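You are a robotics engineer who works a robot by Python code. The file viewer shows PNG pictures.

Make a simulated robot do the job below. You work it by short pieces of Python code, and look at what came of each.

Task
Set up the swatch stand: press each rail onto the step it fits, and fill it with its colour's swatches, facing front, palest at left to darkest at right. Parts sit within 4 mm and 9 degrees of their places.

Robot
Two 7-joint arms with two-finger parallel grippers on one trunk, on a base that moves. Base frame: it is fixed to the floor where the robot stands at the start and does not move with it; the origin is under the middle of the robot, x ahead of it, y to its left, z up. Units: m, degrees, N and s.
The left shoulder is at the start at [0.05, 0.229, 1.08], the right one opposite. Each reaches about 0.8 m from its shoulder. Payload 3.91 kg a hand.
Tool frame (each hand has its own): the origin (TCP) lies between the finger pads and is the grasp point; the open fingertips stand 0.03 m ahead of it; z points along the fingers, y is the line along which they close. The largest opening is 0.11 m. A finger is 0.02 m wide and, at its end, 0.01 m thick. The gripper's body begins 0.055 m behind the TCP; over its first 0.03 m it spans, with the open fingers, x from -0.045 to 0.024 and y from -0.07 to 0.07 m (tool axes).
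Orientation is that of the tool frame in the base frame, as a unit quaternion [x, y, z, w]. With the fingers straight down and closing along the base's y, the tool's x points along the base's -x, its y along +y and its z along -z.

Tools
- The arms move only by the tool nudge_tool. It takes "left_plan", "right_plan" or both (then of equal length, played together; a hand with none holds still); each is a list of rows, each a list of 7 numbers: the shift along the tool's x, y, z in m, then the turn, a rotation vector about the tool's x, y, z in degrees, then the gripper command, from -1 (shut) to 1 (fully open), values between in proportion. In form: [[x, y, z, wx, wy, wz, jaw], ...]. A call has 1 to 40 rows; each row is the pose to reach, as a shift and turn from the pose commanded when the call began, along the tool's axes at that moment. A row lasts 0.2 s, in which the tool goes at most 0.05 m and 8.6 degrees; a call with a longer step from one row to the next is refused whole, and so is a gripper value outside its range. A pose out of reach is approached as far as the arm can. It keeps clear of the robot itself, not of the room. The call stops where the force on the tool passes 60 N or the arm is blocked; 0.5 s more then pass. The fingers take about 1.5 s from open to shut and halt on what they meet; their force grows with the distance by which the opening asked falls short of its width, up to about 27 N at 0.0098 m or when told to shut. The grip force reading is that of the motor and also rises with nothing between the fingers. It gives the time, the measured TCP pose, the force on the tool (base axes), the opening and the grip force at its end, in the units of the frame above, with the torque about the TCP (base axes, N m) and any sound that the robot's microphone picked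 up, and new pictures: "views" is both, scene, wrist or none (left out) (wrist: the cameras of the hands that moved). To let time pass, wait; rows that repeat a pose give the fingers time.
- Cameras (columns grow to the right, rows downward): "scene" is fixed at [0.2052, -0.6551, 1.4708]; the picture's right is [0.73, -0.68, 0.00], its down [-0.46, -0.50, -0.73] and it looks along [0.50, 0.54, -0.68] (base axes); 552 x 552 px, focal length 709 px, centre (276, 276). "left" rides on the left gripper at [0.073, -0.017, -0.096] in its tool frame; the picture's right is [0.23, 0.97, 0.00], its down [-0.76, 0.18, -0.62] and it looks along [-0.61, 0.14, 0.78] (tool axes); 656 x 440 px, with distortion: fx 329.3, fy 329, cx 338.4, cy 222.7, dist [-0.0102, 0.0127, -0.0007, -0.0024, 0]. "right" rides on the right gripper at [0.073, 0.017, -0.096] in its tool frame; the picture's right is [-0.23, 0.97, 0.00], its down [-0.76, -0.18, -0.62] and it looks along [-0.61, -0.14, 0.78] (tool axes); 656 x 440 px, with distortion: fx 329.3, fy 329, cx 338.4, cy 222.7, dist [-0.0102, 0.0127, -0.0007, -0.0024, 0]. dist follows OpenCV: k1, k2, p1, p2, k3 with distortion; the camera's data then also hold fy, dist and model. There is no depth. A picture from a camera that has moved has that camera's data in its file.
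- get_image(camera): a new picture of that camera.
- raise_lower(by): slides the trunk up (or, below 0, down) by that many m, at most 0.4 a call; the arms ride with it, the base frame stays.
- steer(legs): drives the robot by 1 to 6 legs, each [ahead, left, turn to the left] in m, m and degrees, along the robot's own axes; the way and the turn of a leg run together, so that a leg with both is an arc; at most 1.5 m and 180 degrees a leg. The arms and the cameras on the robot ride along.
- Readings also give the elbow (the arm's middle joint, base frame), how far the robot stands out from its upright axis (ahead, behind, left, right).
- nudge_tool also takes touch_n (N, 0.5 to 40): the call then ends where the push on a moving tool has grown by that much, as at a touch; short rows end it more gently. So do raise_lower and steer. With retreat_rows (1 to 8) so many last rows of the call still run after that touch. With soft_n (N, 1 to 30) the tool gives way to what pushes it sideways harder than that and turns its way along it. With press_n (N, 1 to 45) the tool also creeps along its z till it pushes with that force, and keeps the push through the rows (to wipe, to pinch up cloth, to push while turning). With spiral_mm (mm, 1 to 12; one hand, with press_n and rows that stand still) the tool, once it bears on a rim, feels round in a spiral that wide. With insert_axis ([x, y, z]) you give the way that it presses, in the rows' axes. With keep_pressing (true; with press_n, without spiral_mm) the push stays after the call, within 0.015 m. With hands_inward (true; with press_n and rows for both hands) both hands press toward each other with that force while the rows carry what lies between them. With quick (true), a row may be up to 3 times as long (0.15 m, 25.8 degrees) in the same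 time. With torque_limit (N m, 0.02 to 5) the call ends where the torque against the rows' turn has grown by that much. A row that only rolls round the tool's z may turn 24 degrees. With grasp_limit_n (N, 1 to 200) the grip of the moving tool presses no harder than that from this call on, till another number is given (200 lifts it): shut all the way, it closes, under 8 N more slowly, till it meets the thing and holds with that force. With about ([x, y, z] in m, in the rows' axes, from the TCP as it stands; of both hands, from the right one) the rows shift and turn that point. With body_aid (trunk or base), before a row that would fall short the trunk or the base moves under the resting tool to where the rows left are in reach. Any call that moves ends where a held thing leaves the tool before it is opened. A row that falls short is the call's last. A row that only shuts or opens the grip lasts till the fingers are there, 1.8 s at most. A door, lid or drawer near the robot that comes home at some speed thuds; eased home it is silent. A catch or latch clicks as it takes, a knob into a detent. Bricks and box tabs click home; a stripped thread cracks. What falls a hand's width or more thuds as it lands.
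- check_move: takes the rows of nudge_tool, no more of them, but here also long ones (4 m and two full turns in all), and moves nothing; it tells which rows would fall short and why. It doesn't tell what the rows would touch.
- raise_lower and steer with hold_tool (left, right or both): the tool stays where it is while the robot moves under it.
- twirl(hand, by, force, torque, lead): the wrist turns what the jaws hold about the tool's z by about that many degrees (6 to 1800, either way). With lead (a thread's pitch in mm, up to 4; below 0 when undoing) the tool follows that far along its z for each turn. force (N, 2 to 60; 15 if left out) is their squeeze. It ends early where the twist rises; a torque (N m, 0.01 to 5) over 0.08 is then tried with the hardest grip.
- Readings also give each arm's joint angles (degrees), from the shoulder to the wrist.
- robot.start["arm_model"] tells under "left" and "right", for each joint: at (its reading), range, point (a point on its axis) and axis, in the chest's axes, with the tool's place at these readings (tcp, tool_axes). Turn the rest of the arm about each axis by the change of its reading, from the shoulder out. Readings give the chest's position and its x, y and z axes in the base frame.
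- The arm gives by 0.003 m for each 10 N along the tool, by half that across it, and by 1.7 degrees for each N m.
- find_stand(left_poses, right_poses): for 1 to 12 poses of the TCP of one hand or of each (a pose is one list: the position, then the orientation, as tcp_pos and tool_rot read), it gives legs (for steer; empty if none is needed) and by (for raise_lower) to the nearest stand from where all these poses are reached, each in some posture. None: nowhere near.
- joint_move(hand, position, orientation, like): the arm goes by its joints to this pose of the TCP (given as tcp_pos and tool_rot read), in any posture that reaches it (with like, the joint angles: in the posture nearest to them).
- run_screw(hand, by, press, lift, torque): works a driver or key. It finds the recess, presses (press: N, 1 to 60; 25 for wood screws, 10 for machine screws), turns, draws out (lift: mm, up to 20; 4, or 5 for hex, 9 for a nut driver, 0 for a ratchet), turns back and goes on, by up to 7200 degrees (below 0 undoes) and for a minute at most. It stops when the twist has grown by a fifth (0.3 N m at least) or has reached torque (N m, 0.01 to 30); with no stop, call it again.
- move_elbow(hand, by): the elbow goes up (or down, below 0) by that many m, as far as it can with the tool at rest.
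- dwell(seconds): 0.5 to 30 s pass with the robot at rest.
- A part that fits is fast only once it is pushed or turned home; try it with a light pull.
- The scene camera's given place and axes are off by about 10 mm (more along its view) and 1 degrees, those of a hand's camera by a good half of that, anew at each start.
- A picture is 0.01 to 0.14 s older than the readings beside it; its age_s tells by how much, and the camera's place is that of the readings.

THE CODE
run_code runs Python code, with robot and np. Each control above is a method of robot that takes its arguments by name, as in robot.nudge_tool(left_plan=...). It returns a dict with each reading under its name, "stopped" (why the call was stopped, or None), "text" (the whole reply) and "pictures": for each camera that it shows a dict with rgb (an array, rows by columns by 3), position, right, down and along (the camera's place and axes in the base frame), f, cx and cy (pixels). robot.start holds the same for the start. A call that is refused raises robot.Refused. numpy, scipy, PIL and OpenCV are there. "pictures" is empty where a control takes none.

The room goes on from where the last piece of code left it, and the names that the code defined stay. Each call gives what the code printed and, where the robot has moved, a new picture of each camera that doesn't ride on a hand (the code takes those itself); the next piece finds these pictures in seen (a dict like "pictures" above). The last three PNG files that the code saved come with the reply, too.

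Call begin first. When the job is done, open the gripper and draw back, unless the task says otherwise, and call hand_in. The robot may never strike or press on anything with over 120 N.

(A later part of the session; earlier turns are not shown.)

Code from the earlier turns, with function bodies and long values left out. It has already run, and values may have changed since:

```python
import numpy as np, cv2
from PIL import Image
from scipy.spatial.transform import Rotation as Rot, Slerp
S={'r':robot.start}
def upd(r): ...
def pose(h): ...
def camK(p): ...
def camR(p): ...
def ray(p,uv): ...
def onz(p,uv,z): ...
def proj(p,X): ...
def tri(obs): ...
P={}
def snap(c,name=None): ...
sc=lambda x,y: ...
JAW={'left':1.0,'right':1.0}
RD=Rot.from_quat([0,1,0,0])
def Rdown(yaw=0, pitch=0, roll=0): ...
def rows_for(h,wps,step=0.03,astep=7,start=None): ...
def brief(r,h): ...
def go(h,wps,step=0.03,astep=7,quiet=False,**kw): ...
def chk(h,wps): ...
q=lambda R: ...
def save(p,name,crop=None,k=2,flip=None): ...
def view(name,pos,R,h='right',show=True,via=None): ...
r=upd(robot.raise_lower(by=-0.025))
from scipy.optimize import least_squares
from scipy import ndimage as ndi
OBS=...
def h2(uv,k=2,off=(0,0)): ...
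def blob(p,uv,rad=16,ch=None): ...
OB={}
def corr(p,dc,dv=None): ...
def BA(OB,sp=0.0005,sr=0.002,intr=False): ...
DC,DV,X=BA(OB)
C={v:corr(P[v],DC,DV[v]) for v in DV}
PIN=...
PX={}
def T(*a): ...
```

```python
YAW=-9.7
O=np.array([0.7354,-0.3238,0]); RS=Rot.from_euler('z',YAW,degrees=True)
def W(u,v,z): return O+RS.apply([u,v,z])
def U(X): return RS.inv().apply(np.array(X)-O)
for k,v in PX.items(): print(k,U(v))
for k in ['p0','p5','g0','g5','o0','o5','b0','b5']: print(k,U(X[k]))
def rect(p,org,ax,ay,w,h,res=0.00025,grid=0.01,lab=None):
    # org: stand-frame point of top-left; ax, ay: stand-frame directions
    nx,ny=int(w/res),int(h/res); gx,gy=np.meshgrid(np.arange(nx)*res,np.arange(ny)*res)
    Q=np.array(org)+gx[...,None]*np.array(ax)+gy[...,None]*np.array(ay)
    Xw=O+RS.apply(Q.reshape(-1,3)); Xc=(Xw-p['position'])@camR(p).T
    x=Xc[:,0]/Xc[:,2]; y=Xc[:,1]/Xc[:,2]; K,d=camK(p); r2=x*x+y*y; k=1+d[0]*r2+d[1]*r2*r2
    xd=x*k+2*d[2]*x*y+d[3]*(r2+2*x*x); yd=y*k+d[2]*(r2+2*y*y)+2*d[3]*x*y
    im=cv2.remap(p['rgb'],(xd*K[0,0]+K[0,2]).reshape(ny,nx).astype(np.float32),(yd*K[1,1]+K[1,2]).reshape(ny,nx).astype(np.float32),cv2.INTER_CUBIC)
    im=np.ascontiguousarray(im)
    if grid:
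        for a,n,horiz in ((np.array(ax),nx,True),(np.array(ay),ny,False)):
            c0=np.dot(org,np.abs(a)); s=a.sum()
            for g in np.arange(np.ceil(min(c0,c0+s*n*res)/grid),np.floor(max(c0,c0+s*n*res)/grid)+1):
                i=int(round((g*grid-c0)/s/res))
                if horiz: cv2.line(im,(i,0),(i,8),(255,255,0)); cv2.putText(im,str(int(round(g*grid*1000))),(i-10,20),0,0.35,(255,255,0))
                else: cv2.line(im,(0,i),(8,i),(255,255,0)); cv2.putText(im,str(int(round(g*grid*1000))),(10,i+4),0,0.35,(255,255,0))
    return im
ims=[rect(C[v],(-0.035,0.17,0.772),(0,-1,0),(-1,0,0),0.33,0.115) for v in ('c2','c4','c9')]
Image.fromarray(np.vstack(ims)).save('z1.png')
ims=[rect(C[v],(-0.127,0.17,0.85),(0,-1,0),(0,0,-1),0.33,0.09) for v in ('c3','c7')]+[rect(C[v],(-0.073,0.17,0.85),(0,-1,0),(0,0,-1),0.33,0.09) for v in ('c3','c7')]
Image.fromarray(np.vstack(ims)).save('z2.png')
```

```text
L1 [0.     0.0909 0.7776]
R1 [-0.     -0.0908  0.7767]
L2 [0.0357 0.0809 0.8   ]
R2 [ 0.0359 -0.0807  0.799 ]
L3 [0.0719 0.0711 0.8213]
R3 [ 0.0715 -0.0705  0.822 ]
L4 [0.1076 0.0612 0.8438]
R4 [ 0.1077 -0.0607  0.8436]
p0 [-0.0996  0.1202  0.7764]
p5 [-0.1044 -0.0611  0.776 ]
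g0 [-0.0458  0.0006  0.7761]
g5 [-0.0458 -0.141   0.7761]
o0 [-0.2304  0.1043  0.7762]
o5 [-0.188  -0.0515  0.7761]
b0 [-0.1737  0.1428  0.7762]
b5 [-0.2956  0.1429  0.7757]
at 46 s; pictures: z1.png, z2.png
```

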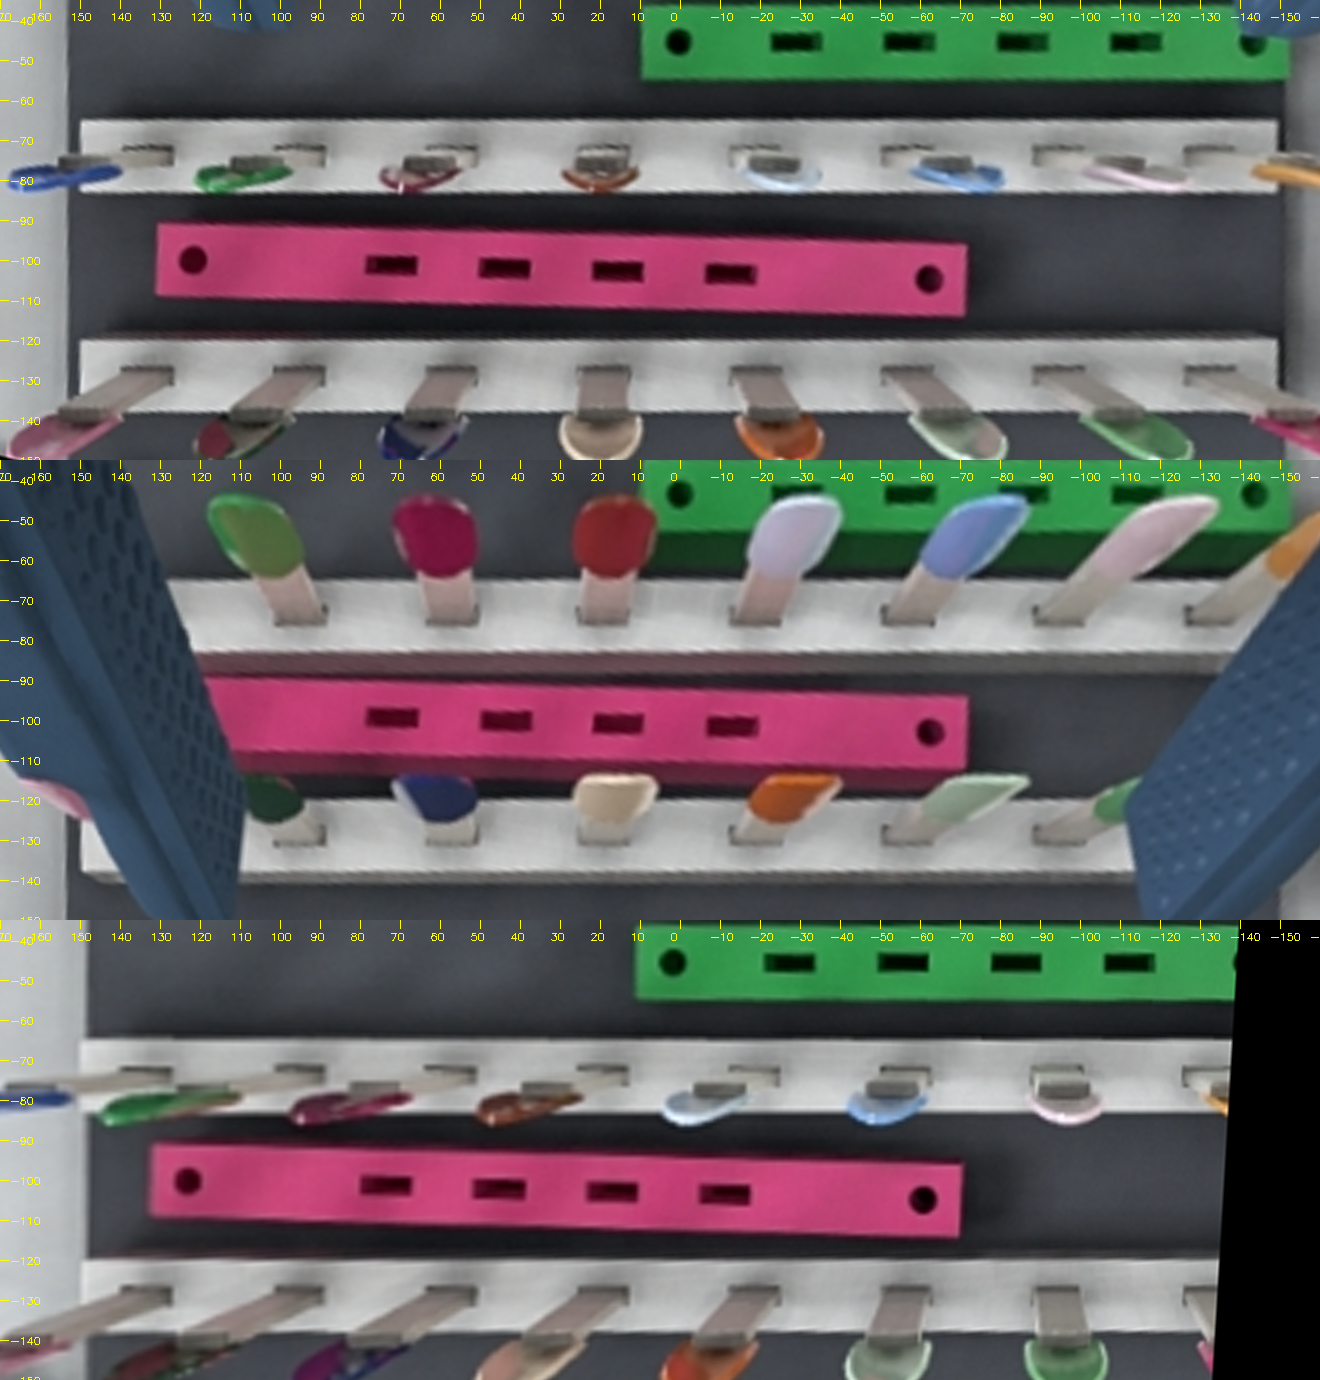

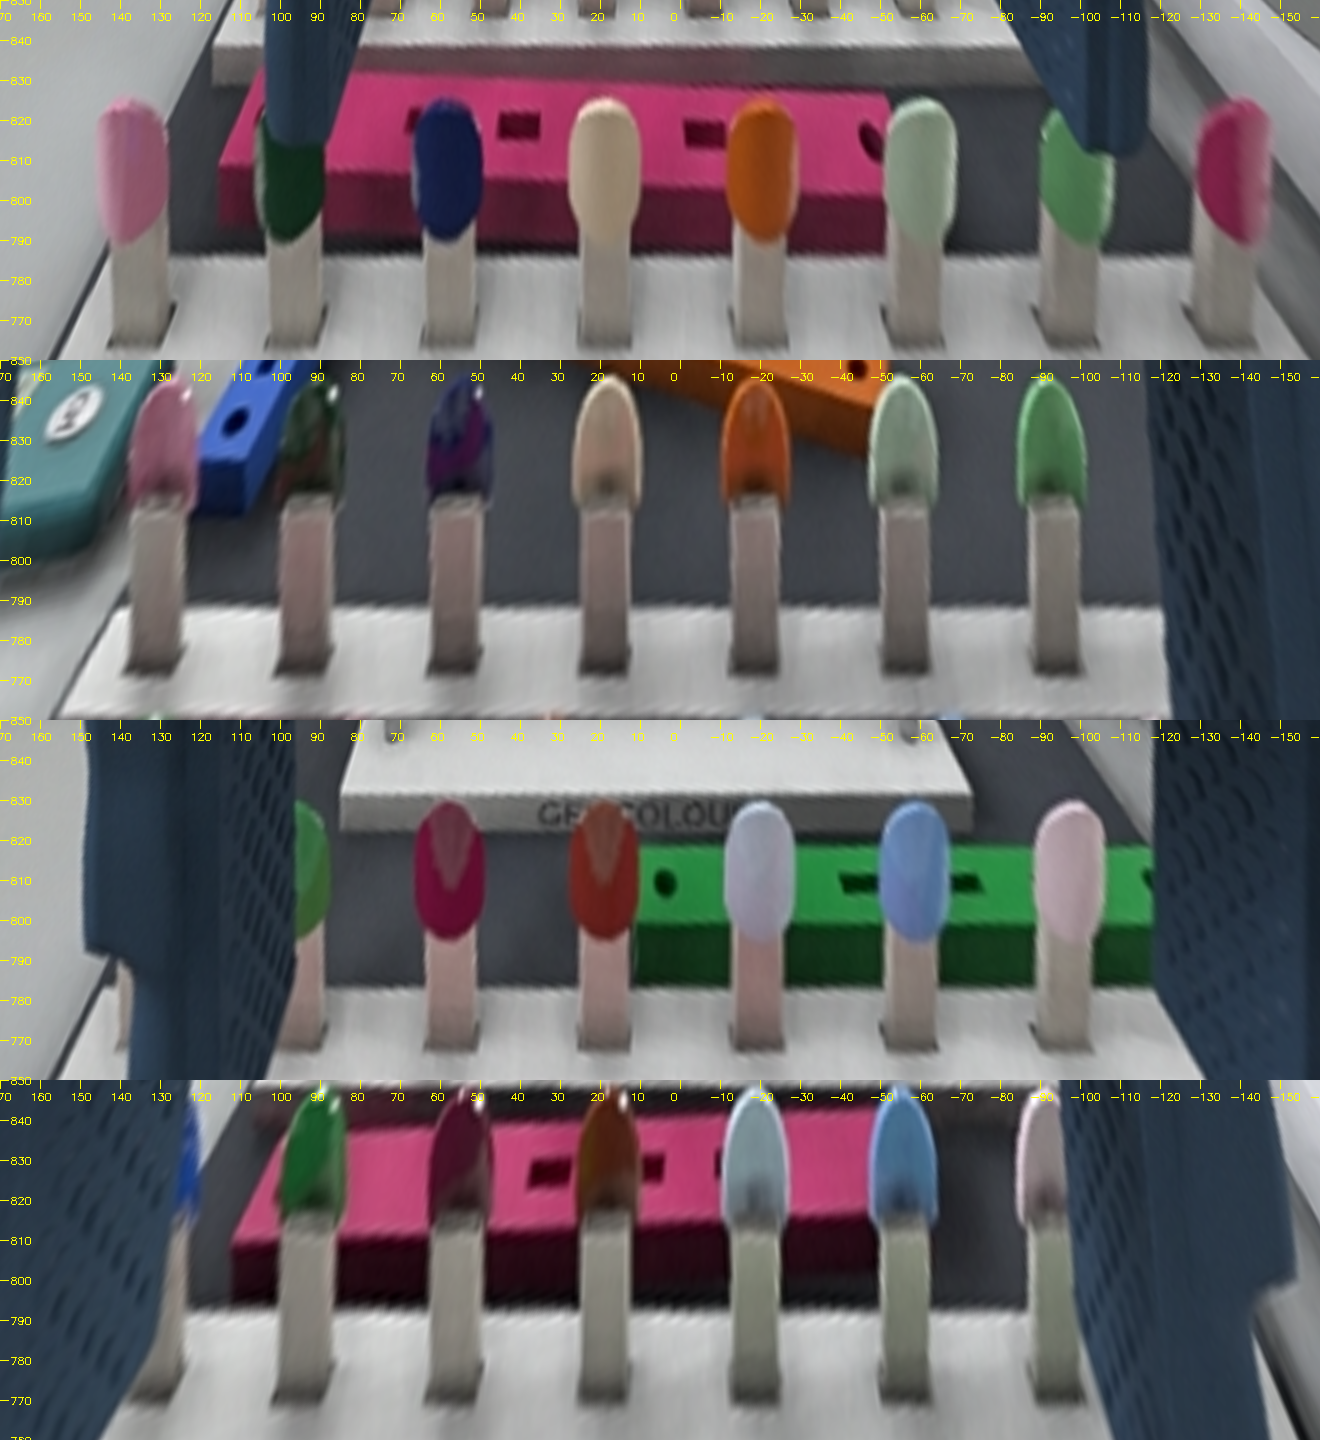

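```python
# nominal mount from pictures
Ms=[];Ts=[]
for v in DV:
    p=P[v]; Ms.append(p['R'].inv()*Rot.from_matrix(camR(p).T)); Ts.append(p['R'].inv().apply(p['position']-p['tcp']))
MR=Rot.concatenate(Ms).mean(); MT=np.mean(Ts,0); print(MR.as_matrix().T,MT,np.std(Ts,0))
def toolcam(p,dc=None):
    q_=dict(p); M=MR.as_matrix(); q_.update(position=MT,right=M[:,0],down=M[:,1],along=M[:,2])
    return corr(q_,DC if dc is None else dc)
def rectg(p,org,ax,ay,w,h,res=0.00025,grid=0.01):
    global O,RS
    o_,r_=O,RS; O,RS=np.zeros(3),Rot.identity()
    try: return rect(p,org,ax,ay,w,h,res,grid)
    finally: O,RS=o_,r_
tc=toolcam(P['c5']); print(tc['position'])
a=rectg(tc,(0.010,-0.09,-0.06),(0,1,0),(0,0,1),0.18,0.1,res=0.00015)
b=rectg(tc,(-0.03,-0.055,-0.06),(1,0,0),(0,0,1),0.09,0.1,res=0.00015)
c=rectg(tc,(-0.03,0.055,-0.06),(1,0,0),(0,0,1),0.09,0.1,res=0.00015)
n=min(a.shape[1],b.shape[1]*2)
Image.fromarray(np.vstack([a[:,:n],np.hstack([b,c])[:,:n]])).save('z1.png')
```

```text
[[-0.2275  0.9738  0.0002]
 [-0.7617 -0.1778 -0.6231]
 [-0.6067 -0.1419  0.7822]] [ 0.0727  0.0173 -0.0958] [0.0011 0.001  0.0008]
[ 0.0824  0.0177 -0.0964]
at 46 s; pictures: z1.png
```

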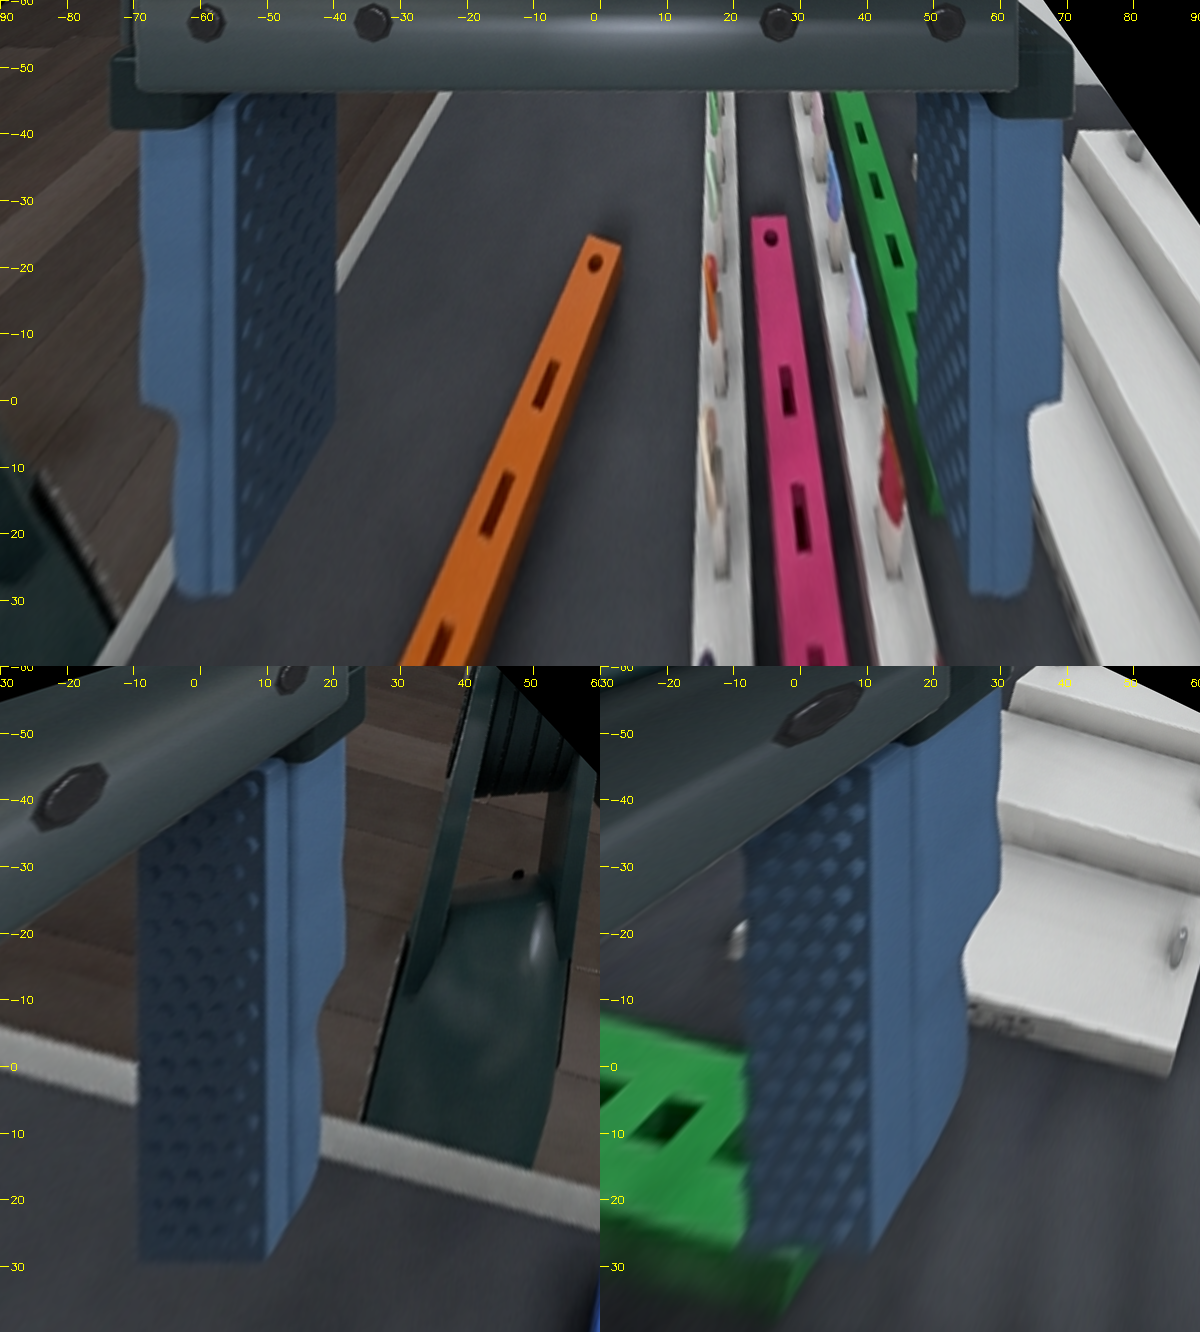

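```python
CMD={h:pose(h) for h in ('left','right')}
CMD['right']=(P['c9']['tcp']+DV['c9'][:3],Rdown(-270,-15))
def go(h,wps,step=0.03,astep=7,quiet=False,**kw):
    rows=rows_for(h,wps,step,astep,start=CMD[h])
    assert len(rows)<=40,len(rows)
    r=upd(robot.nudge_tool(**{h+'_plan':rows},**kw)); JAW[h]=rows[-1][6]
    p0,R0=CMD[h]; l=np.array(rows[-1])
    CMD[h]=(p0+R0.apply(l[:3]),R0*Rot.from_rotvec(np.radians(l[3:6])))
    pm,Rm=pose(h)
    if r['stopped'] or 'press_n' in kw or 'soft_n' in kw: CMD[h]=(pm,Rm)
    elif np.linalg.norm(pm-CMD[h][0])>0.005: print('!! off',pm-CMD[h][0], r['text'][-300:])
    if not quiet or r['stopped']: brief(r,h)
    return r
def brief(r,h):
    R=Rot.from_quat(r[h+'_tool_rot'])
    print(h,'t',r['time_s'],'uvz',np.round(U(r[h+'_tcp_pos'])*1000,1),'ypr',np.round((RS.inv()*R*RD.inv()).as_euler('ZYX',degrees=True),1),'F',np.round(RS.inv().apply(r[h+'_force']),1),'T',np.round(RS.inv().apply(r[h+'_wrist_torque']),2),'op',r[h+'_opening'],'g',r[h+'_grip_force'],'stop',r['stopped'],{k:v for k,v in r.items() if 'sound' in k or 'heard' in k} or '')
def chk(h,wps):
    rows=rows_for(h,wps,1,90,start=CMD[h])
    r=robot.check_move(**{h+'_plan':rows}); print(r['text']); return r
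def RY(a,pitch=0,roll=0): return Rdown(YAW+a,pitch,roll)
jaw=lambda w: float(np.clip(w/0.055-1,-1,1))
MT=np.array([0.073,0.017,-0.096])
def camat(p,pos,R):
    q_=dict(p); M=(R*MR).as_matrix(); q_.update(position=pos+R.apply(MT),right=M[:,0],down=M[:,1],along=M[:,2],tcp=pos,R=R)
    return q_
def tcp_of(c):
    # TCP pose from a corrected camera
    t=toolcam(c); R=Rot.from_matrix(camR(c).T@camR(t)); return c['position']-R.apply(t['position']),R
MAP=dict(X)
def locate(p,names=None,verbose=True):
    c0=camat(p,*p['cmd']); dv=np.zeros(6); names=names or list(MAP)
    for it in range(2):
        c=corr(c0,DC,dv); ob=[]
        for n in names:
            uv=proj(c,MAP[n])[0]
            if (MAP[n]-c['position'])@c['along']<0.05 or not(8<uv[0]<648 and 8<uv[1]<432): continue
            b=blob(p,uv,rad=24)
            if b is not None and np.linalg.norm(b-uv)<(4 if it==0 else 1.0): ob.append((n,b))
        A=np.array([MAP[n] for n,b in ob]); B=np.array([b for n,b in ob])
        s=least_squares(lambda d:np.r_[((proj(corr(c0,DC,d),A)-B)/0.15).ravel(),d[:3]/0.002,d[3:]/0.003],dv,x_scale=0.001,loss='cauchy'); dv=s.x
    c=corr(c0,DC,dv)
    if verbose: print('loc n',len(ob),'res',np.round(np.abs(proj(c,A)-B).mean(),2),'act-cmd uvz',np.round(RS.inv().apply(dv[:3])*1000,2),np.round(np.degrees(RS.inv().apply(dv[3:])),2),'meas-cmd',np.round(RS.inv().apply(p['tcp']-p['cmd'][0])*1000,1))
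    return c,dv
def look(name=None,h='right',wait=0.5):
    if wait: upd(robot.dwell(seconds=wait))
    p=snap(h,name); p['cmd']=CMD[h]; return p
go('right',[(W(-0.12,0.05,0.95),RY(-180))],step=0.04,astep=8); p=look('d1'); locate(p)
go('right',[(W(-0.15,0.10,0.92),RY(-180))]); p=look('d2'); locate(p)
go('right',[(W(-0.2346,0.1428,0.88),RY(-180))]); p=look('d3'); locate(p)
go('right',[(W(-0.2346,0.1428,0.85),RY(-180),jaw(0.028))]); p=look('d4',wait=1.5); c,dv=locate(p); save(p,'z1')
print(S['r']['right_joint angles'],S['r']['right_opening'])
```

```text
right t 48.9 uvz [-119.6   49.6  951.5] ypr [-179.7   -0.1   -0.3] F [0.4 0.6 0.6] T [ 0.01 -0.04 -0.01] op 0.1098 g 0.1 stop None 
loc n 18 res 0.04 act-cmd uvz [0.03 0.61 1.44] [0.21 0.2  0.04] meas-cmd [ 0.5 -0.7  1.3]
right t 50.5 uvz [-149.5  100.7  921.4] ypr [179.9  -0.   -0.1] F [0.9 1.  0.1] T [ 0.03 -0.02  0.  ] op 0.1098 g 0.2 stop None 
loc n 14 res 0.04 act-cmd uvz [ 0.06 -1.02  2.36] [ 0.35  0.14 -0.03] meas-cmd [0.7 0.5 1.6]
!! off [-0.0019 -0.0034  0.0042] he tool's z of: [40.0, -290.0]
trunk travel left (down, up): [-0.337, 0.166]
robot x, y, heading: [0.2228, -0.0971, 19.8]
stands out: [0.398, 0.295, 0.57, 0.46]
chest position: [0.22, -0.0984, 1.1169]
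chest axes: [[0.9407, 0.3393, 0.0], [-0.3393, 0.9407, 0.0001], [0.0, -0.0001, 1.0]]
stops so far: 1
right t 52.2 uvz [-235.9  139.1  884.2] ypr [-179.9    0.1   -0.1] F [ 0.4 -0.2 -0.3] T [-0.    0.02 -0.01] op 0.1098 g 0.1 stop None 
loc n 1 res 0.0 act-cmd uvz [-1.2  -1.4  -0.01] [-0.01  0.01 -0.01] meas-cmd [-1.4 -3.4  4.1]
right t 53.5 uvz [-234.7  141.4  853.1] ypr [179.8  -0.5   0. ] F [-0.1 -0.5  0.4] T [ 0.02 -0.03  0.  ] op 0.0593 g 0.0 stop None 
loc n 8 res 0.06 act-cmd uvz [-0.88 -1.3   2.69] [0.3 0.1 0. ] meas-cmd [-0.3 -1.4  3.2]
[-63.9, 146.5, 44.2, 139.0, -98.0, 53.7, 128.8] 0.0286
at 55 s; pictures: scene, z1.png
```

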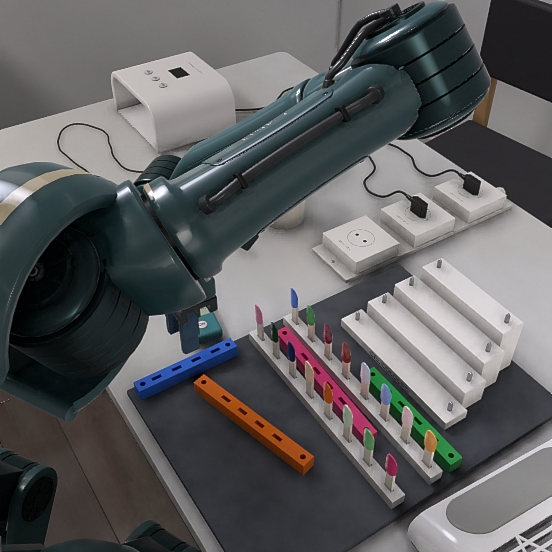

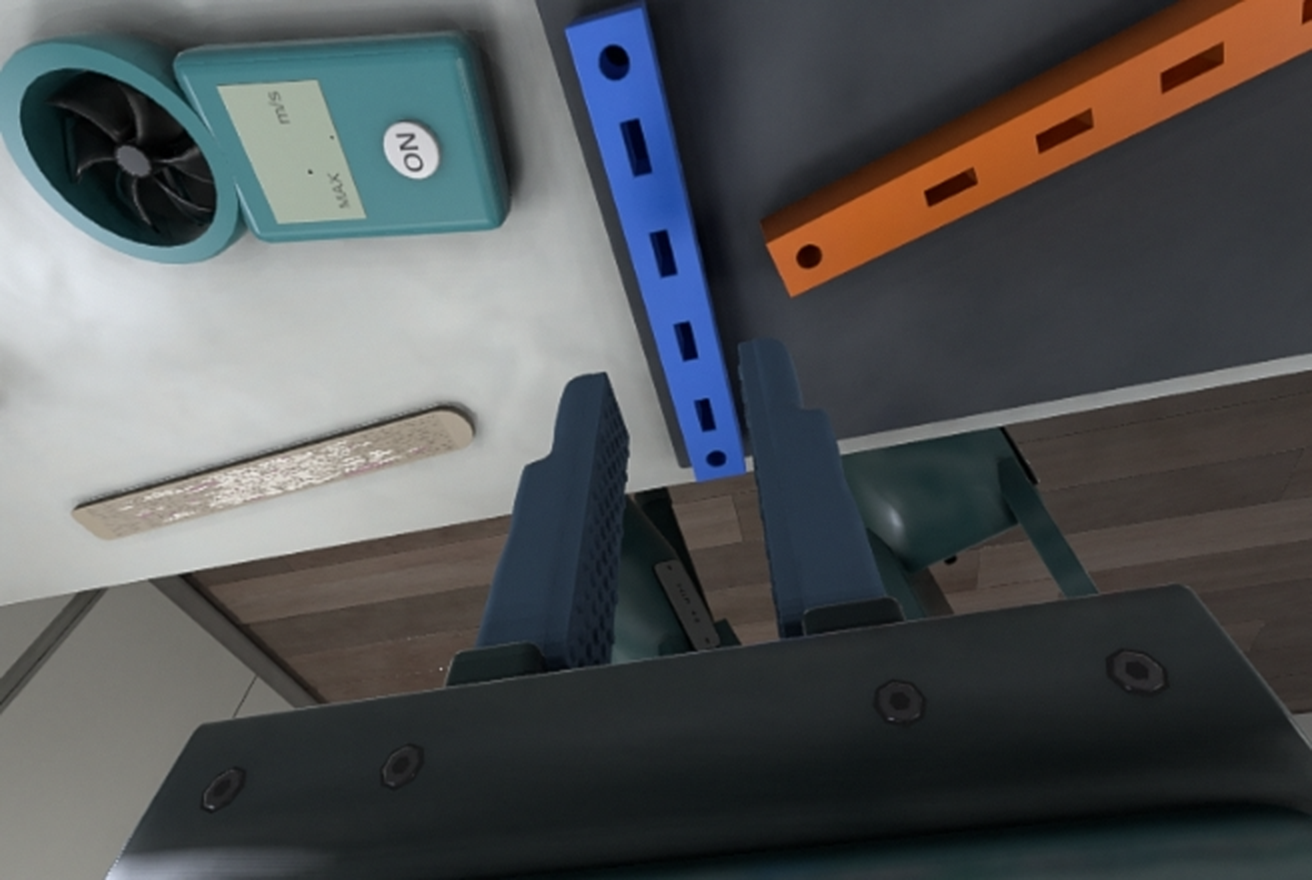

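```python
r=upd(robot.move_elbow(hand='right',by=-0.1)); brief(r,'right'); print(r['right_joint angles'],r['right_elbow'])
def fix(name=None,names=None,wait=0.5):
    p=look(name,wait=wait); c,dv=locate(p,names); CMD['right']=(c['tcp']+dv[:3],Rot.from_rotvec(dv[3:])*c['R']); return c
c=fix()
go('right',[(W(-0.2346,0.1428,0.83),RY(-180))]); c=fix()
go('right',[(W(-0.2346,0.1428,0.815),RY(-180))]); c=fix(); save(c,'z1')
print(S['r']['right_joint angles'],S['r']['right_opening'])
```

```text
right t 55.7 uvz [-234.7  141.3  853.3] ypr [179.8  -0.5  -0.1] F [ 0.1 -0.8  0.3] T [ 0.01  0.01 -0.03] op 0.0286 g 0.1 stop None 
[-66.1, 144.5, 46.8, 139.1, -98.4, 56.7, 128.1] [0.6307, -0.3763, 1.2108]
loc n 8 res 0.06 act-cmd uvz [-0.87 -1.26  2.64] [ 0.26  0.11 -0.  ] meas-cmd [-0.3 -1.4  3.2]
!! off [ 0.0006 -0.0012  0.0075] l's z of: [40.0, -300.0]
trunk travel left (down, up): [-0.337, 0.166]
robot x, y, heading: [0.2228, -0.0971, 19.8]
stands out: [0.398, 0.295, 0.57, 0.461]
chest position: [0.2193, -0.1002, 1.1166]
chest axes: [[0.9407, 0.3393, 0.0001], [-0.3393, 0.9407, 0.0002], [0.0, -0.0002, 1.0]]
stops so far: 1
right t 56.8 uvz [-233.8  141.7  837.5] ypr [179.8  -0.5   0. ] F [ 0.4  0.5 -0.3] T [ 0.02  0.01 -0.04] op 0.0286 g 0.1 stop None 
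loc n 1 res 0.0 act-cmd uvz [-0.76  0.01  0.26] [-0.    0.   -0.01] meas-cmd [ 0.8 -0.9  7.8]
!! off [ 0.0007 -0.0025  0.0218] tool's z of: [40.0, -300.0]
trunk travel left (down, up): [-0.337, 0.166]
robot x, y, heading: [0.2228, -0.0971, 19.8]
stands out: [0.398, 0.295, 0.57, 0.459]
chest position: [0.2198, -0.1005, 1.1163]
chest axes: [[0.9407, 0.3393, 0.0], [-0.3393, 0.9407, -0.0001], [0.0, 0.0001, 1.0]]
stops so far: 1
right t 57.7 uvz [-233.5  140.5  836.8] ypr [179.8  -0.5  -0.1] F [ 0.2  0.  -0.2] T [ 0.    0.   -0.01] op 0.0286 g 0.0 stop None 
loc n 1 res 0.0 act-cmd uvz [-0.12 -0.09  0.07] [-0.  0.  0.] meas-cmd [ 1.  -2.5 21.6]
[-66.4, 146.7, 43.2, 138.0, -101.2, 53.2, 129.7] 0.0286
at 58 s; pictures: scene, z1.png
```

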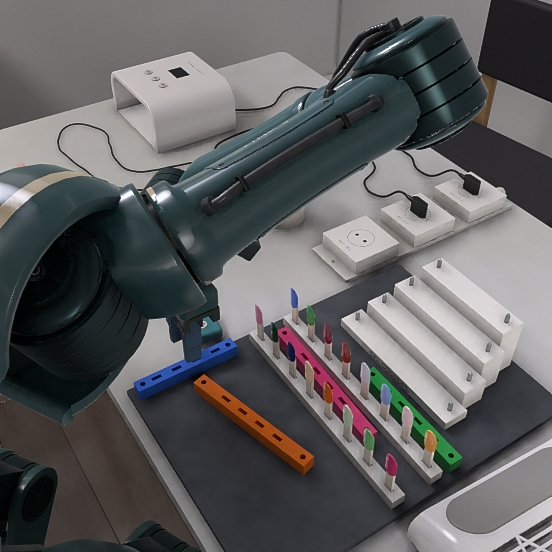

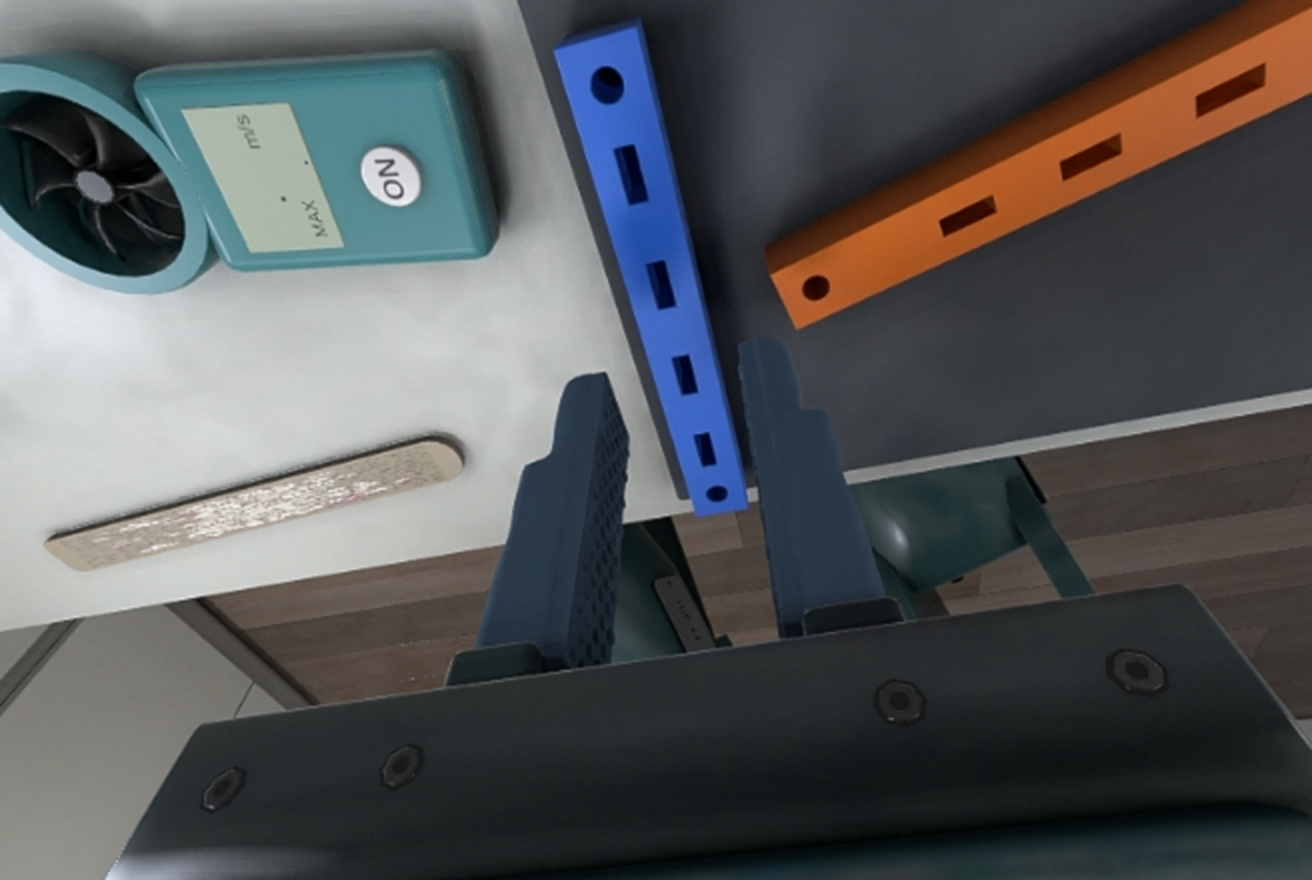

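```python
AM=robot.start['arm_model']
def fk(h,qd):
    m=AM[h]; R=np.eye(3); t=np.zeros(3); el=None
    for i in range(7):
        Ri=Rot.from_rotvec(np.array(m['axis'][i])*np.radians(qd[i]-m['at'][i])).as_matrix(); p=np.array(m['point'][i])
        if i==3: el=R@p+t
        t=t+R@(p-Ri@p); R=R@Ri
    return R@np.array(m['tcp'])+t,R@np.array(m['tool_axes']).T,el
def ik(h,pos,R,chest,hd,q0,wm=0.02):
    Rc=Rot.from_euler('z',hd,degrees=True); pl=Rc.inv().apply(pos-np.array(chest)); Rl=(Rc.inv()*R).as_matrix()
    rg=np.array(AM[h]['range'])
    def f(x):
        p,Rm,e=fk(h,x); mg=np.minimum(x-rg[:,0],rg[:,1]-x)
        return np.r_[(p-pl)*100,Rot.from_matrix(Rl.T@Rm).as_rotvec()*20,wm*np.exp(-mg/15)]
    s=least_squares(f,np.clip(q0,rg[:,0]+1,rg[:,1]-1),bounds=(rg[:,0],rg[:,1]),max_nfev=40)
    x=s.x; return x,np.linalg.norm(s.fun[:6]),np.minimum(x-rg[:,0],rg[:,1]-x).min(),fk(h,x)[2]
TG=[(-0.2346,0.1428,0.80,-180),(-0.209,0.026,0.80,-75),(-0.129,0.133,0.84,-90),(-0.129,0.133,0.93,-90),(-0.129,-0.133,0.84,-90),(-0.129,-0.133,0.93,-90),(0,0,0.80,-90),(0.108,0.042,0.97,-90),(0.108,-0.042,0.87,-90)]
for chest,hd in [((0.22,-0.1,1.117),20),((0.22,-0.1,1.06),20),((0.19,-0.05,1.08),25),((0.20,0.0,1.08),20)]:
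    print(chest,hd)
    for t in TG:
        out=''
        for q0 in ([-30,120,30,110,-70,80,-30],[130,60,-110,110,-70,100,-30]):
            q0=list(q0); q0[6]+=(-90-t[3])
            x,e,mg,el=ik('right',W(*t[:3]),RY(t[3]),chest,hd,q0); out+=f' | {np.round(x).astype(int)} e{e:.2f} m{mg:.0f} ez{el[2]:.2f}'
        print(t,out)
```

```text
(0.22, -0.1, 1.117) 20
(-0.2346, 0.1428, 0.8, -180)  | [ -66  147   35  137 -108   44  131] e2.29 m0 ez0.09 | [  90   42 -121  135 -113   69  127] e0.00 m9 ez-0.01
(-0.209, 0.026, 0.8, -75)  | [ -56  133   11  143 -123   42   19] e0.00 m1 ez0.10 | [  73   77 -107  143 -121   74   -3] e0.00 m1 ez-0.03
(-0.129, 0.133, 0.84, -90)  | [-59 141  34 123 -87  48  12] e0.00 m6 ez0.11 | [  98   53 -118  124  -98   70   10] e0.00 m20 ez0.02
(-0.129, 0.133, 0.93, -90)  | [-44 139  36 126 -71  57   3] e0.00 m8 ez0.16 | [ 111   55 -114  126  -84   78    8] e0.00 m18 ez0.06
(-0.129, -0.133, 0.84, -90)  | [ -57   59   49  131 -110   92  -44] e0.00 m9 ez-0.09 | [  92  112 -111  131 -103   76  -39] e0.00 m13 ez-0.01
(-0.129, -0.133, 0.93, -90)  | [-53  62  65 134 -96 107 -42] e0.00 m8 ez-0.08 | [103 115 -99 134 -92  96 -41] e0.00 m10 ez-0.03
(0, 0, 0.8, -90)  | [-58 124  20 103 -79  46 -29] e0.00 m8 ez0.08 | [  87   72 -110  103  -96   68  -28] e0.00 m37 ez-0.01
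(0.108, 0.042, 0.97, -90)  | [-52 133  34  76 -58  73 -48] e0.00 m14 ez0.12 | [ 109   56 -112   76  -78   87  -43] e0.00 m28 ez0.05
(0.108, -0.042, 0.87, -90)  | [-54 130  16  78 -53  56 -60] e0.00 m12 ez0.10 | [  95   67 -108   78  -85   78  -50] e0.00 m37 ez0.01
(0.22, -0.1, 1.06) 20
(-0.2346, 0.1428, 0.8, -180)  | [-64 146  45 139 -97  55 129] e0.00 m1 ez0.11 | [ 101   43 -119  139 -101   70  126] e0.00 m5 ez0.04
(-0.209, 0.026, 0.8, -75)  | [-39 141   5 144 -95  34   1] e1.69 m0 ez0.18 | [  53   78  -72  144 -105   86  -10] e1.69 m0 ez-0.04
(-0.129, 0.133, 0.84, -90)  | [-51 138  37 126 -78  55   6] e0.00 m9 ez0.14 | [ 106   55 -115  126  -89   75    9] e0.00 m18 ez0.05
(-0.129, 0.133, 0.93, -90)  | [-43 132  48 125 -67  71   1] e0.00 m15 ez0.15 | [ 119   55 -111  125  -75   84    6] e0.00 m19 ez0.09
(-0.129, -0.133, 0.84, -90)  | [ -51   59   57  134 -103  104  -43] e0.00 m10 ez-0.10 | [  99  115 -103  134  -96   89  -41] e0.00 m10 ez-0.02
(-0.129, -0.133, 0.93, -90)  | [ 70 116 -63 133 -77  91 -42] e0.00 m11 ez0.05 | [102 112 -85 133 -82 105 -39] e0.00 m10 ez-0.02
(0, 0, 0.8, -90)  | [-46 121  18 107 -76  54 -31] e0.00 m20 ez0.10 | [  91   75 -104  107  -93   77  -29] e0.00 m37 ez-0.00
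(0.108, 0.042, 0.97, -90)  | [-47 135  33  73 -55  79 -50] e0.00 m12 ez0.14 | [ 118   54 -116   73  -74   92  -44] e0.00 m23 ez0.09
(0.108, -0.042, 0.87, -90)  | [-48 126  21  79 -58  66 -57] e0.00 m18 ez0.11 | [ 104   68 -110   79  -83   84  -50] e0.00 m31 ez0.03
(0.19, -0.05, 1.08) 25
(-0.2346, 0.1428, 0.8, -180)  | [ -54  134   24  142 -106   48  123] e0.00 m2 ez0.11 | [  90   67 -114  142 -110   76  113] e0.00 m2 ez-0.01
(-0.209, 0.026, 0.8, -75)  | [ -10  113  -28  144 -107   49  -14] e0.33 m0 ez0.11 | [  38  100  -68  144 -109   67  -21] e0.33 m0 ez0.03
(-0.129, 0.133, 0.84, -90)  | [-41 125  19 127 -83  53  -2] e0.00 m17 ez0.13 | [  97   73 -109  127  -95   79   -2] e0.00 m17 ez0.01
(-0.129, 0.133, 0.93, -90)  | [-30 118  29 127 -73  73  -7] e0.00 m17 ez0.12 | [ 117   73 -111  127  -81   89   -3] e0.00 m17 ez0.04
(-0.129, -0.133, 0.84, -90)  | [ -53   50   63  123 -108  105  -59] e0.00 m10 ez-0.12 | [ 101  124 -106  123  -99   88  -55] e0.00 m21 ez-0.03
(-0.129, -0.133, 0.93, -90)  | [ 83 123 -78 124 -84  93 -55] e0.00 m20 ez0.02 | [102 122 -88 124 -89 104 -54] e0.00 m11 ez-0.03
(0, 0, 0.8, -90)  | [-39 105  13 100 -82  61 -40] e0.00 m27 ez0.05 | [  92   85 -108  100  -93   74  -40] e0.00 m39 ez-0.00
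(0.108, 0.042, 0.97, -90)  | [-43 127  24  68 -55  78 -59] e0.00 m20 ez0.13 | [ 117   64 -116   69  -79   93  -53] e0.00 m22 ez0.06
(0.108, -0.042, 0.87, -90)  | [-45 122   8  70 -50  63 -70] e0.00 m21 ez0.10 | [ 101   75 -109   70  -84   83  -61] e0.00 m32 ez0.01
(0.2, 0.0, 1.08) 20
(-0.2346, 0.1428, 0.8, -180)  | [ -49  133   16  144 -107   45  115] e0.00 m0 ez0.13 | [  83   73 -108  144 -111   78  103] e0.00 m0 ez-0.02
(-0.209, 0.026, 0.8, -75)  | [ -48   62   34  142 -115   94  -42] e0.00 m2 ez-0.10 | [  85  104 -110  142 -109   74  -34] e0.00 m2 ez-0.00
(-0.129, 0.133, 0.84, -90)  | [-39 123  17 126 -83  54 -10] e0.00 m18 ez0.12 | [  99   76 -110  127  -95   79   -9] e0.00 m17 ez0.01
(-0.129, 0.133, 0.93, -90)  | [-29 115  28 127 -74  75 -14] e0.00 m17 ez0.11 | [ 117   76 -111  127  -82   90  -10] e0.00 m17 ez0.04
(-0.129, -0.133, 0.84, -90)  | [ -49   53   61  117 -109  105  -67] e0.00 m10 ez-0.12 | [ 101  120 -106  117  -98   87  -63] e0.00 m27 ez-0.03
(-0.129, -0.133, 0.93, -90)  | [ 81 120 -77 117 -84  92 -62] e0.00 m23 ez0.03 | [104 118 -90 117 -90 104 -62] e0.00 m11 ez-0.03
(0, 0, 0.8, -90)  | [-41 113   8  96 -73  55 -50] e0.00 m25 ez0.08 | [  89   83 -105   96  -92   74  -47] e0.00 m41 ez-0.01
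(0.108, 0.042, 0.97, -90)  | [-47 130  26  64 -53  79 -66] e0.00 m17 ez0.13 | [ 115   60 -115   64  -78   92  -59] e0.00 m23 ez0.06
(0.108, -0.042, 0.87, -90)  | [-51 128   7  62 -41  63 -80] e0.00 m15 ez0.10 | [ 100   70 -110   62  -82   83  -69] e0.00 m32 ez0.02
at 58 s; pictures: none, as the robot has not moved
```

```python
CMD['right']=pose('right')
go('right',[(W(-0.22,0.13,0.90),RY(-180)),(W(-0.08,0.0,1.02),RY(-90))])
r=upd(robot.steer(legs=[[-0.0434,0.0248,0]])); brief(r,'right'); print(r['robot x, y, heading'],r['right_joint angles'])
x,e,mg,el=ik('right',W(-0.12,0.0,1.02),RY(-90),r['chest position'],20,[120,70,-100,120,-80,90,-20]); print(x,e,mg)
r=upd(robot.joint_move(hand='right',position=list(W(-0.12,0.0,1.02)),orientation=q(RY(-90)),like=list(x))); brief(r,'right'); print(r['right_joint angles'],r['right_elbow'])
CMD['right']=(W(-0.12,0.0,1.02),RY(-90)); CMD['left']=pose('left')
```

```text
right t 61.9 uvz [ -80.8   -0.4 1021.7] ypr [-89.5   0.    0.2] F [-0.4  0.3  0. ] T [-0.01  0.01  0.02] op 0.0286 g 0.1 stop None 
right t 63.0 uvz [-132.2   -1.2 1021.5] ypr [-89.7   0.    0.2] F [ 0.4  0.1 -0.1] T [ 0.01 -0.04  0.  ] op 0.0286 g 0.0 stop None 
[0.1677, -0.0862, 20.1] [-29.5, 102.7, 43.4, 123.1, -73.7, 94.8, -19.4]
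[ 131.8129   79.6941 -116.2633  120.7722  -76.2456   99.2579  -19.7904] 8.225074702540755e-06 15.742111421932151
right t 68.5 uvz [-120.8   -0.2 1019.3] ypr [-90.1   0.1  -0.1] F [-0.6 -0.2 -0.1] T [ 0.01 -0.02  0.  ] op 0.0286 g 0.1 stop None 
[115.3, 80.4, -100.3, 121.1, -78.6, 100.4, -19.1] [0.4595, -0.5525, 1.1512]
at 68 s; pictures: scene
```

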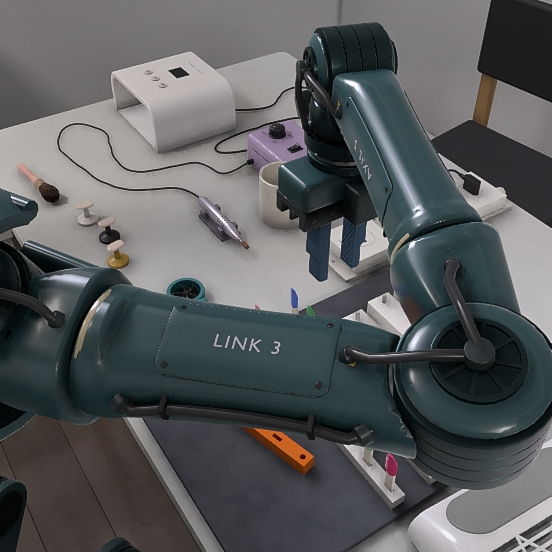

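```python
def locate(p,names=None,verbose=True,sp=0.002):
    c0=camat(p,*p['cmd']); dv=np.zeros(6); names=names or list(MAP)
    dv[:3]=p['tcp']-p['cmd'][0]
    V=p['rgb'].max(2).astype(np.float32); bh=cv2.morphologyEx(V,cv2.MORPH_BLACKHAT,np.ones((19,19),np.uint8)); sat=cv2.morphologyEx(V-p['rgb'].min(2),cv2.MORPH_CLOSE,np.ones((19,19),np.uint8))
    sc_=cv2.GaussianBlur(bh*(sat>50),(0,0),1.5); A=np.array([MAP[n] for n in names]); best=(-1,None)
    A=A[(A-c0['position'])@c0['along']>0.05]
    for du in np.arange(-4,4.1,1):
        for dw in np.arange(-4,4.1,1):
            d=dv.copy(); d[:2]+=[du/1000,dw/1000]; uv=proj(corr(c0,DC,d),A)
            s=ndi.map_coordinates(sc_,uv[:,::-1].T,order=1).sum()
            if s>best[0]: best=(s,d)
    dv=best[1]
    for it in range(2):
        c=corr(c0,DC,dv); ob=[]
        for n in names:
            uv=proj(c,MAP[n])[0]
            if (MAP[n]-c['position'])@c['along']<0.05 or not(12<uv[0]<644 and 12<uv[1]<428): continue
            b=blob(p,uv,rad=26)
            if b is not None and np.linalg.norm(b-uv)<(4 if it==0 else 1.0): ob.append((n,b))
        assert len(ob)>=3,ob
        A=np.array([MAP[n] for n,b in ob]); B=np.array([b for n,b in ob])
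        s=least_squares(lambda d:np.r_[((proj(corr(c0,DC,d),A)-B)/0.15).ravel(),d[:3]/sp,d[3:]/0.003],dv,x_scale=0.001,loss='soft_l1'); dv=s.x
    c=corr(c0,DC,dv)
    if verbose: print('loc n',len(ob),'res',np.round(np.abs(proj(c,A)-B).mean(),2),'act',np.round(U(c0['tcp']+dv[:3])*1000,1),'act-cmd',np.round(RS.inv().apply(dv[:3])*1000,2),np.round(np.degrees(RS.inv().apply(dv[3:])),2),'act-meas',np.round(RS.inv().apply(c0['tcp']+dv[:3]-p['tcp'])*1000,1))
    return c,dv
go('right',[(W(-0.12,0.06,0.93),RY(-180))]); c=fix()
go('right',[(W(-0.2346,0.1428,0.88),RY(-180))]); c=fix()
go('right',[(W(-0.2346,0.1428,0.83),RY(-180))]); c=fix()
go('right',[(W(-0.2346,0.1428,0.812),RY(-180))]); c=fix(); save(c,'z1')
print(S['r']['right_joint angles'],S['r']['right_opening'])
```

```text
right t 71.8 uvz [-120.9   59.5  928.8] ypr [-179.9    0.2   -0.1] F [-0.8 -0.6 -0.6] T [ 0.02 -0.01 -0.03] op 0.0286 g 0.1 stop None 
loc n 13 res 0.05 act [-121.6   59.6  929.7] act-cmd [-1.61 -0.39 -0.29] [0.04 0.04 0.06] act-meas [-0.8  0.1  0.8]
right t 74.3 uvz [-232.2  144.2  880.3] ypr [-179.8    0.1   -0. ] F [0.1 0.1 0. ] T [-0.01  0.01 -0.01] op 0.0286 g 0.1 stop None 
loc n 10 res 0.06 act [-232.9  144.1  879.3] act-cmd [ 1.72  1.31 -0.67] [ 0.19 -0.04  0.09] act-meas [-0.7 -0.1 -1. ]
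right t 75.7 uvz [-235.4  141.8  830.5] ypr [-179.8    0.1   -0. ] F [-0.2 -0.2 -1.3] T [0.04 0.01 0.  ] op 0.0286 g 0.1 stop None 
loc n 9 res 0.13 act [-235.4  142.3  830.2] act-cmd [-0.8  -0.51  0.22] [ 0.01 -0.09  0.2 ] act-meas [-0.4  0.3 -0.4]
right t 76.8 uvz [-234.4  142.6  812.6] ypr [179.6  -0.3   0.5] F [ 0.9 -0.5  0.7] T [0.03 0.01 0.02] op 0.0286 g 0.0 stop None 
loc n 7 res 0.18 act [-233.8  143.4  813.1] act-cmd [0.82 0.55 1.08] [-0.21 -0.42 -0.11] act-meas [0.3 1.  0.2]
[88.0, 47.9, -114.6, 127.8, -107.4, 70.8, 113.0] 0.0286
at 77 s; pictures: scene, z1.png
```

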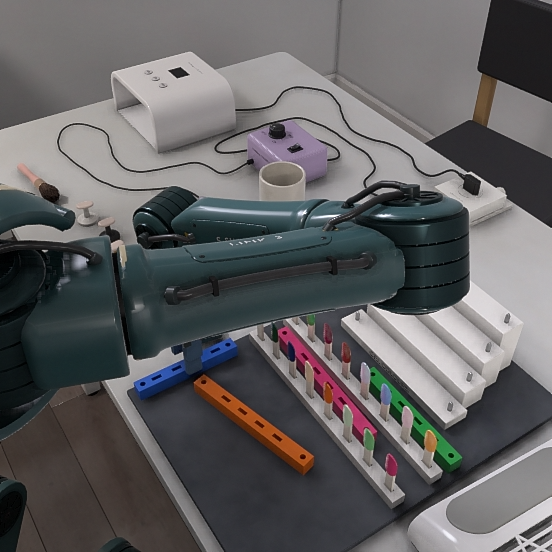

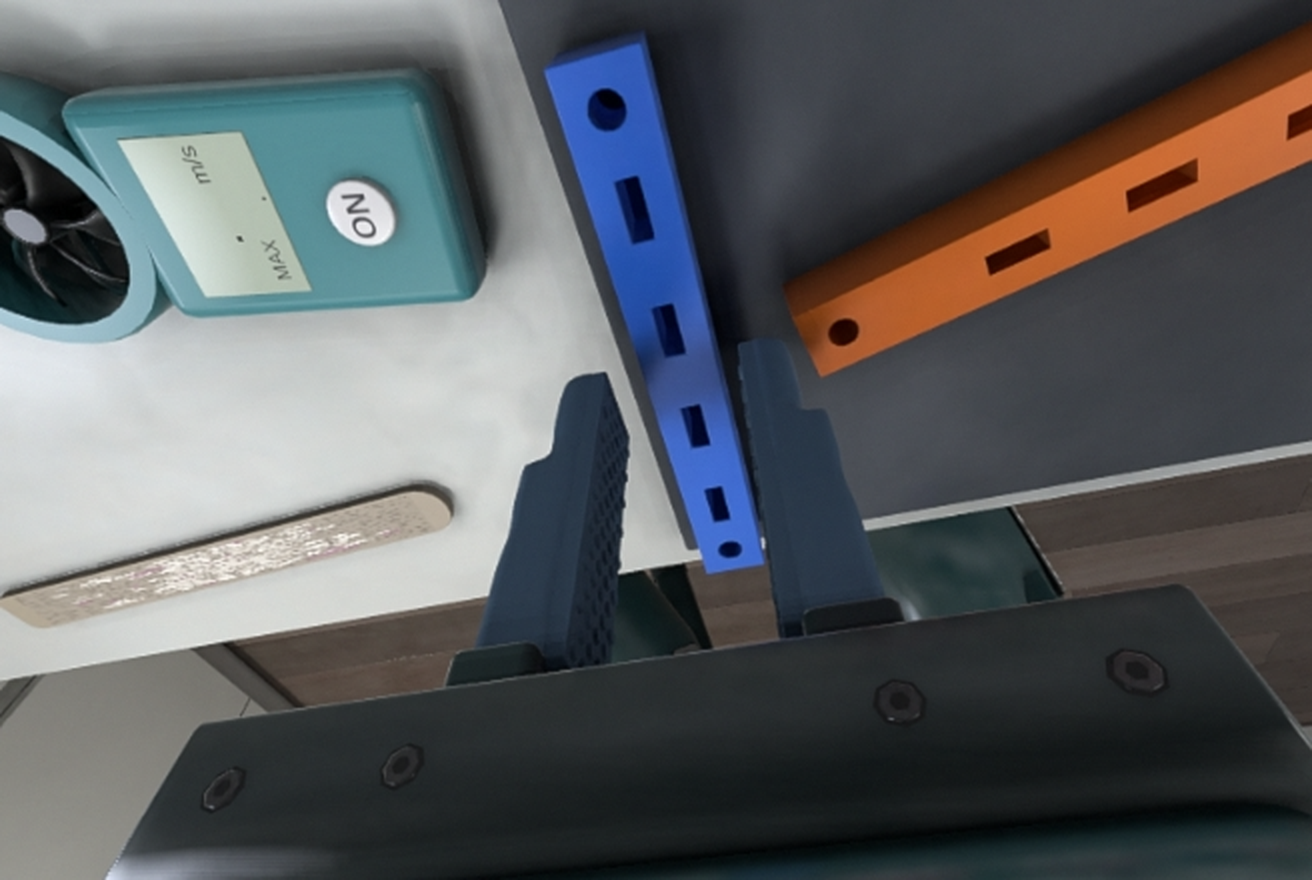

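```python
def here(h='right',j=None,dz=0): return (CMD[h][0]+[0,0,dz],CMD[h][1],j)
go('right',[here(j=jaw(0.002))]*3)
r=go('right',[(W(-0.2346,0.1428,0.800),RY(-180))],step=0.001,touch_n=2)
print(r['text'][:200])
c=fix(); brief(S['r'],'right')
r=go('right',[here(dz=0.001)]+[here(dz=0.001)]*3); c=fix()
r=go('right',[here(dz=0.001)]+[here(dz=0.001)]*3); c=fix(); save(c,'z1')
```

```text
right t 78.4 uvz [-234.1  142.4  812.9] ypr [179.6  -0.3   0.4] F [1.1 0.1 0.3] T [ 0.02 -0.03  0.  ] op 0.0 g 20.7 stop None 
right t 80.5 uvz [-234.   142.8  806.2] ypr [179.5  -0.3   0.4] F [0.3 0.1 1.6] T [ 0.01 -0.03 -0.01] op 0.0 g 21.2 stop stopped in row 8 (right hand): the force on the tool changed by as much as was asked; the commanded pose now lies on the row's line, as far along as the tool got 
time_s: 80.5
left_tcp_pos: [0.3984, 0.3064, 1.1171]
left_tool_rot: [-0.338, 0.941, 0.0, 0.002]
left_force: [-0.2, -0.2, 0.6]
left_wrist_torque: [-0.03, 0.01, -0.01]
left_opening: 0.1101
left_grip_forc
Traceback (most recent call last):
  File "code22", line 6, in <module>
    c=fix(); brief(S['r'],'right')
  File "code18", line 4, in fix
    p=look(name,wait=wait); c,dv=locate(p,names); CMD['right']=(c['tcp']+dv[:3],Rot.from_rotvec(dv[3:])*c['R']); return c
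                                 ~~~~~~^^^^^^^^^
  File "code21", line 21, in locate
    assert len(ob)>=3,ob
           ^^^^^^^^^^
AssertionError: [('b1', array([317.9796, 108.3705])), ('b2', array([335.466 , 170.2463]))]
at 81 s; pictures: scene
```

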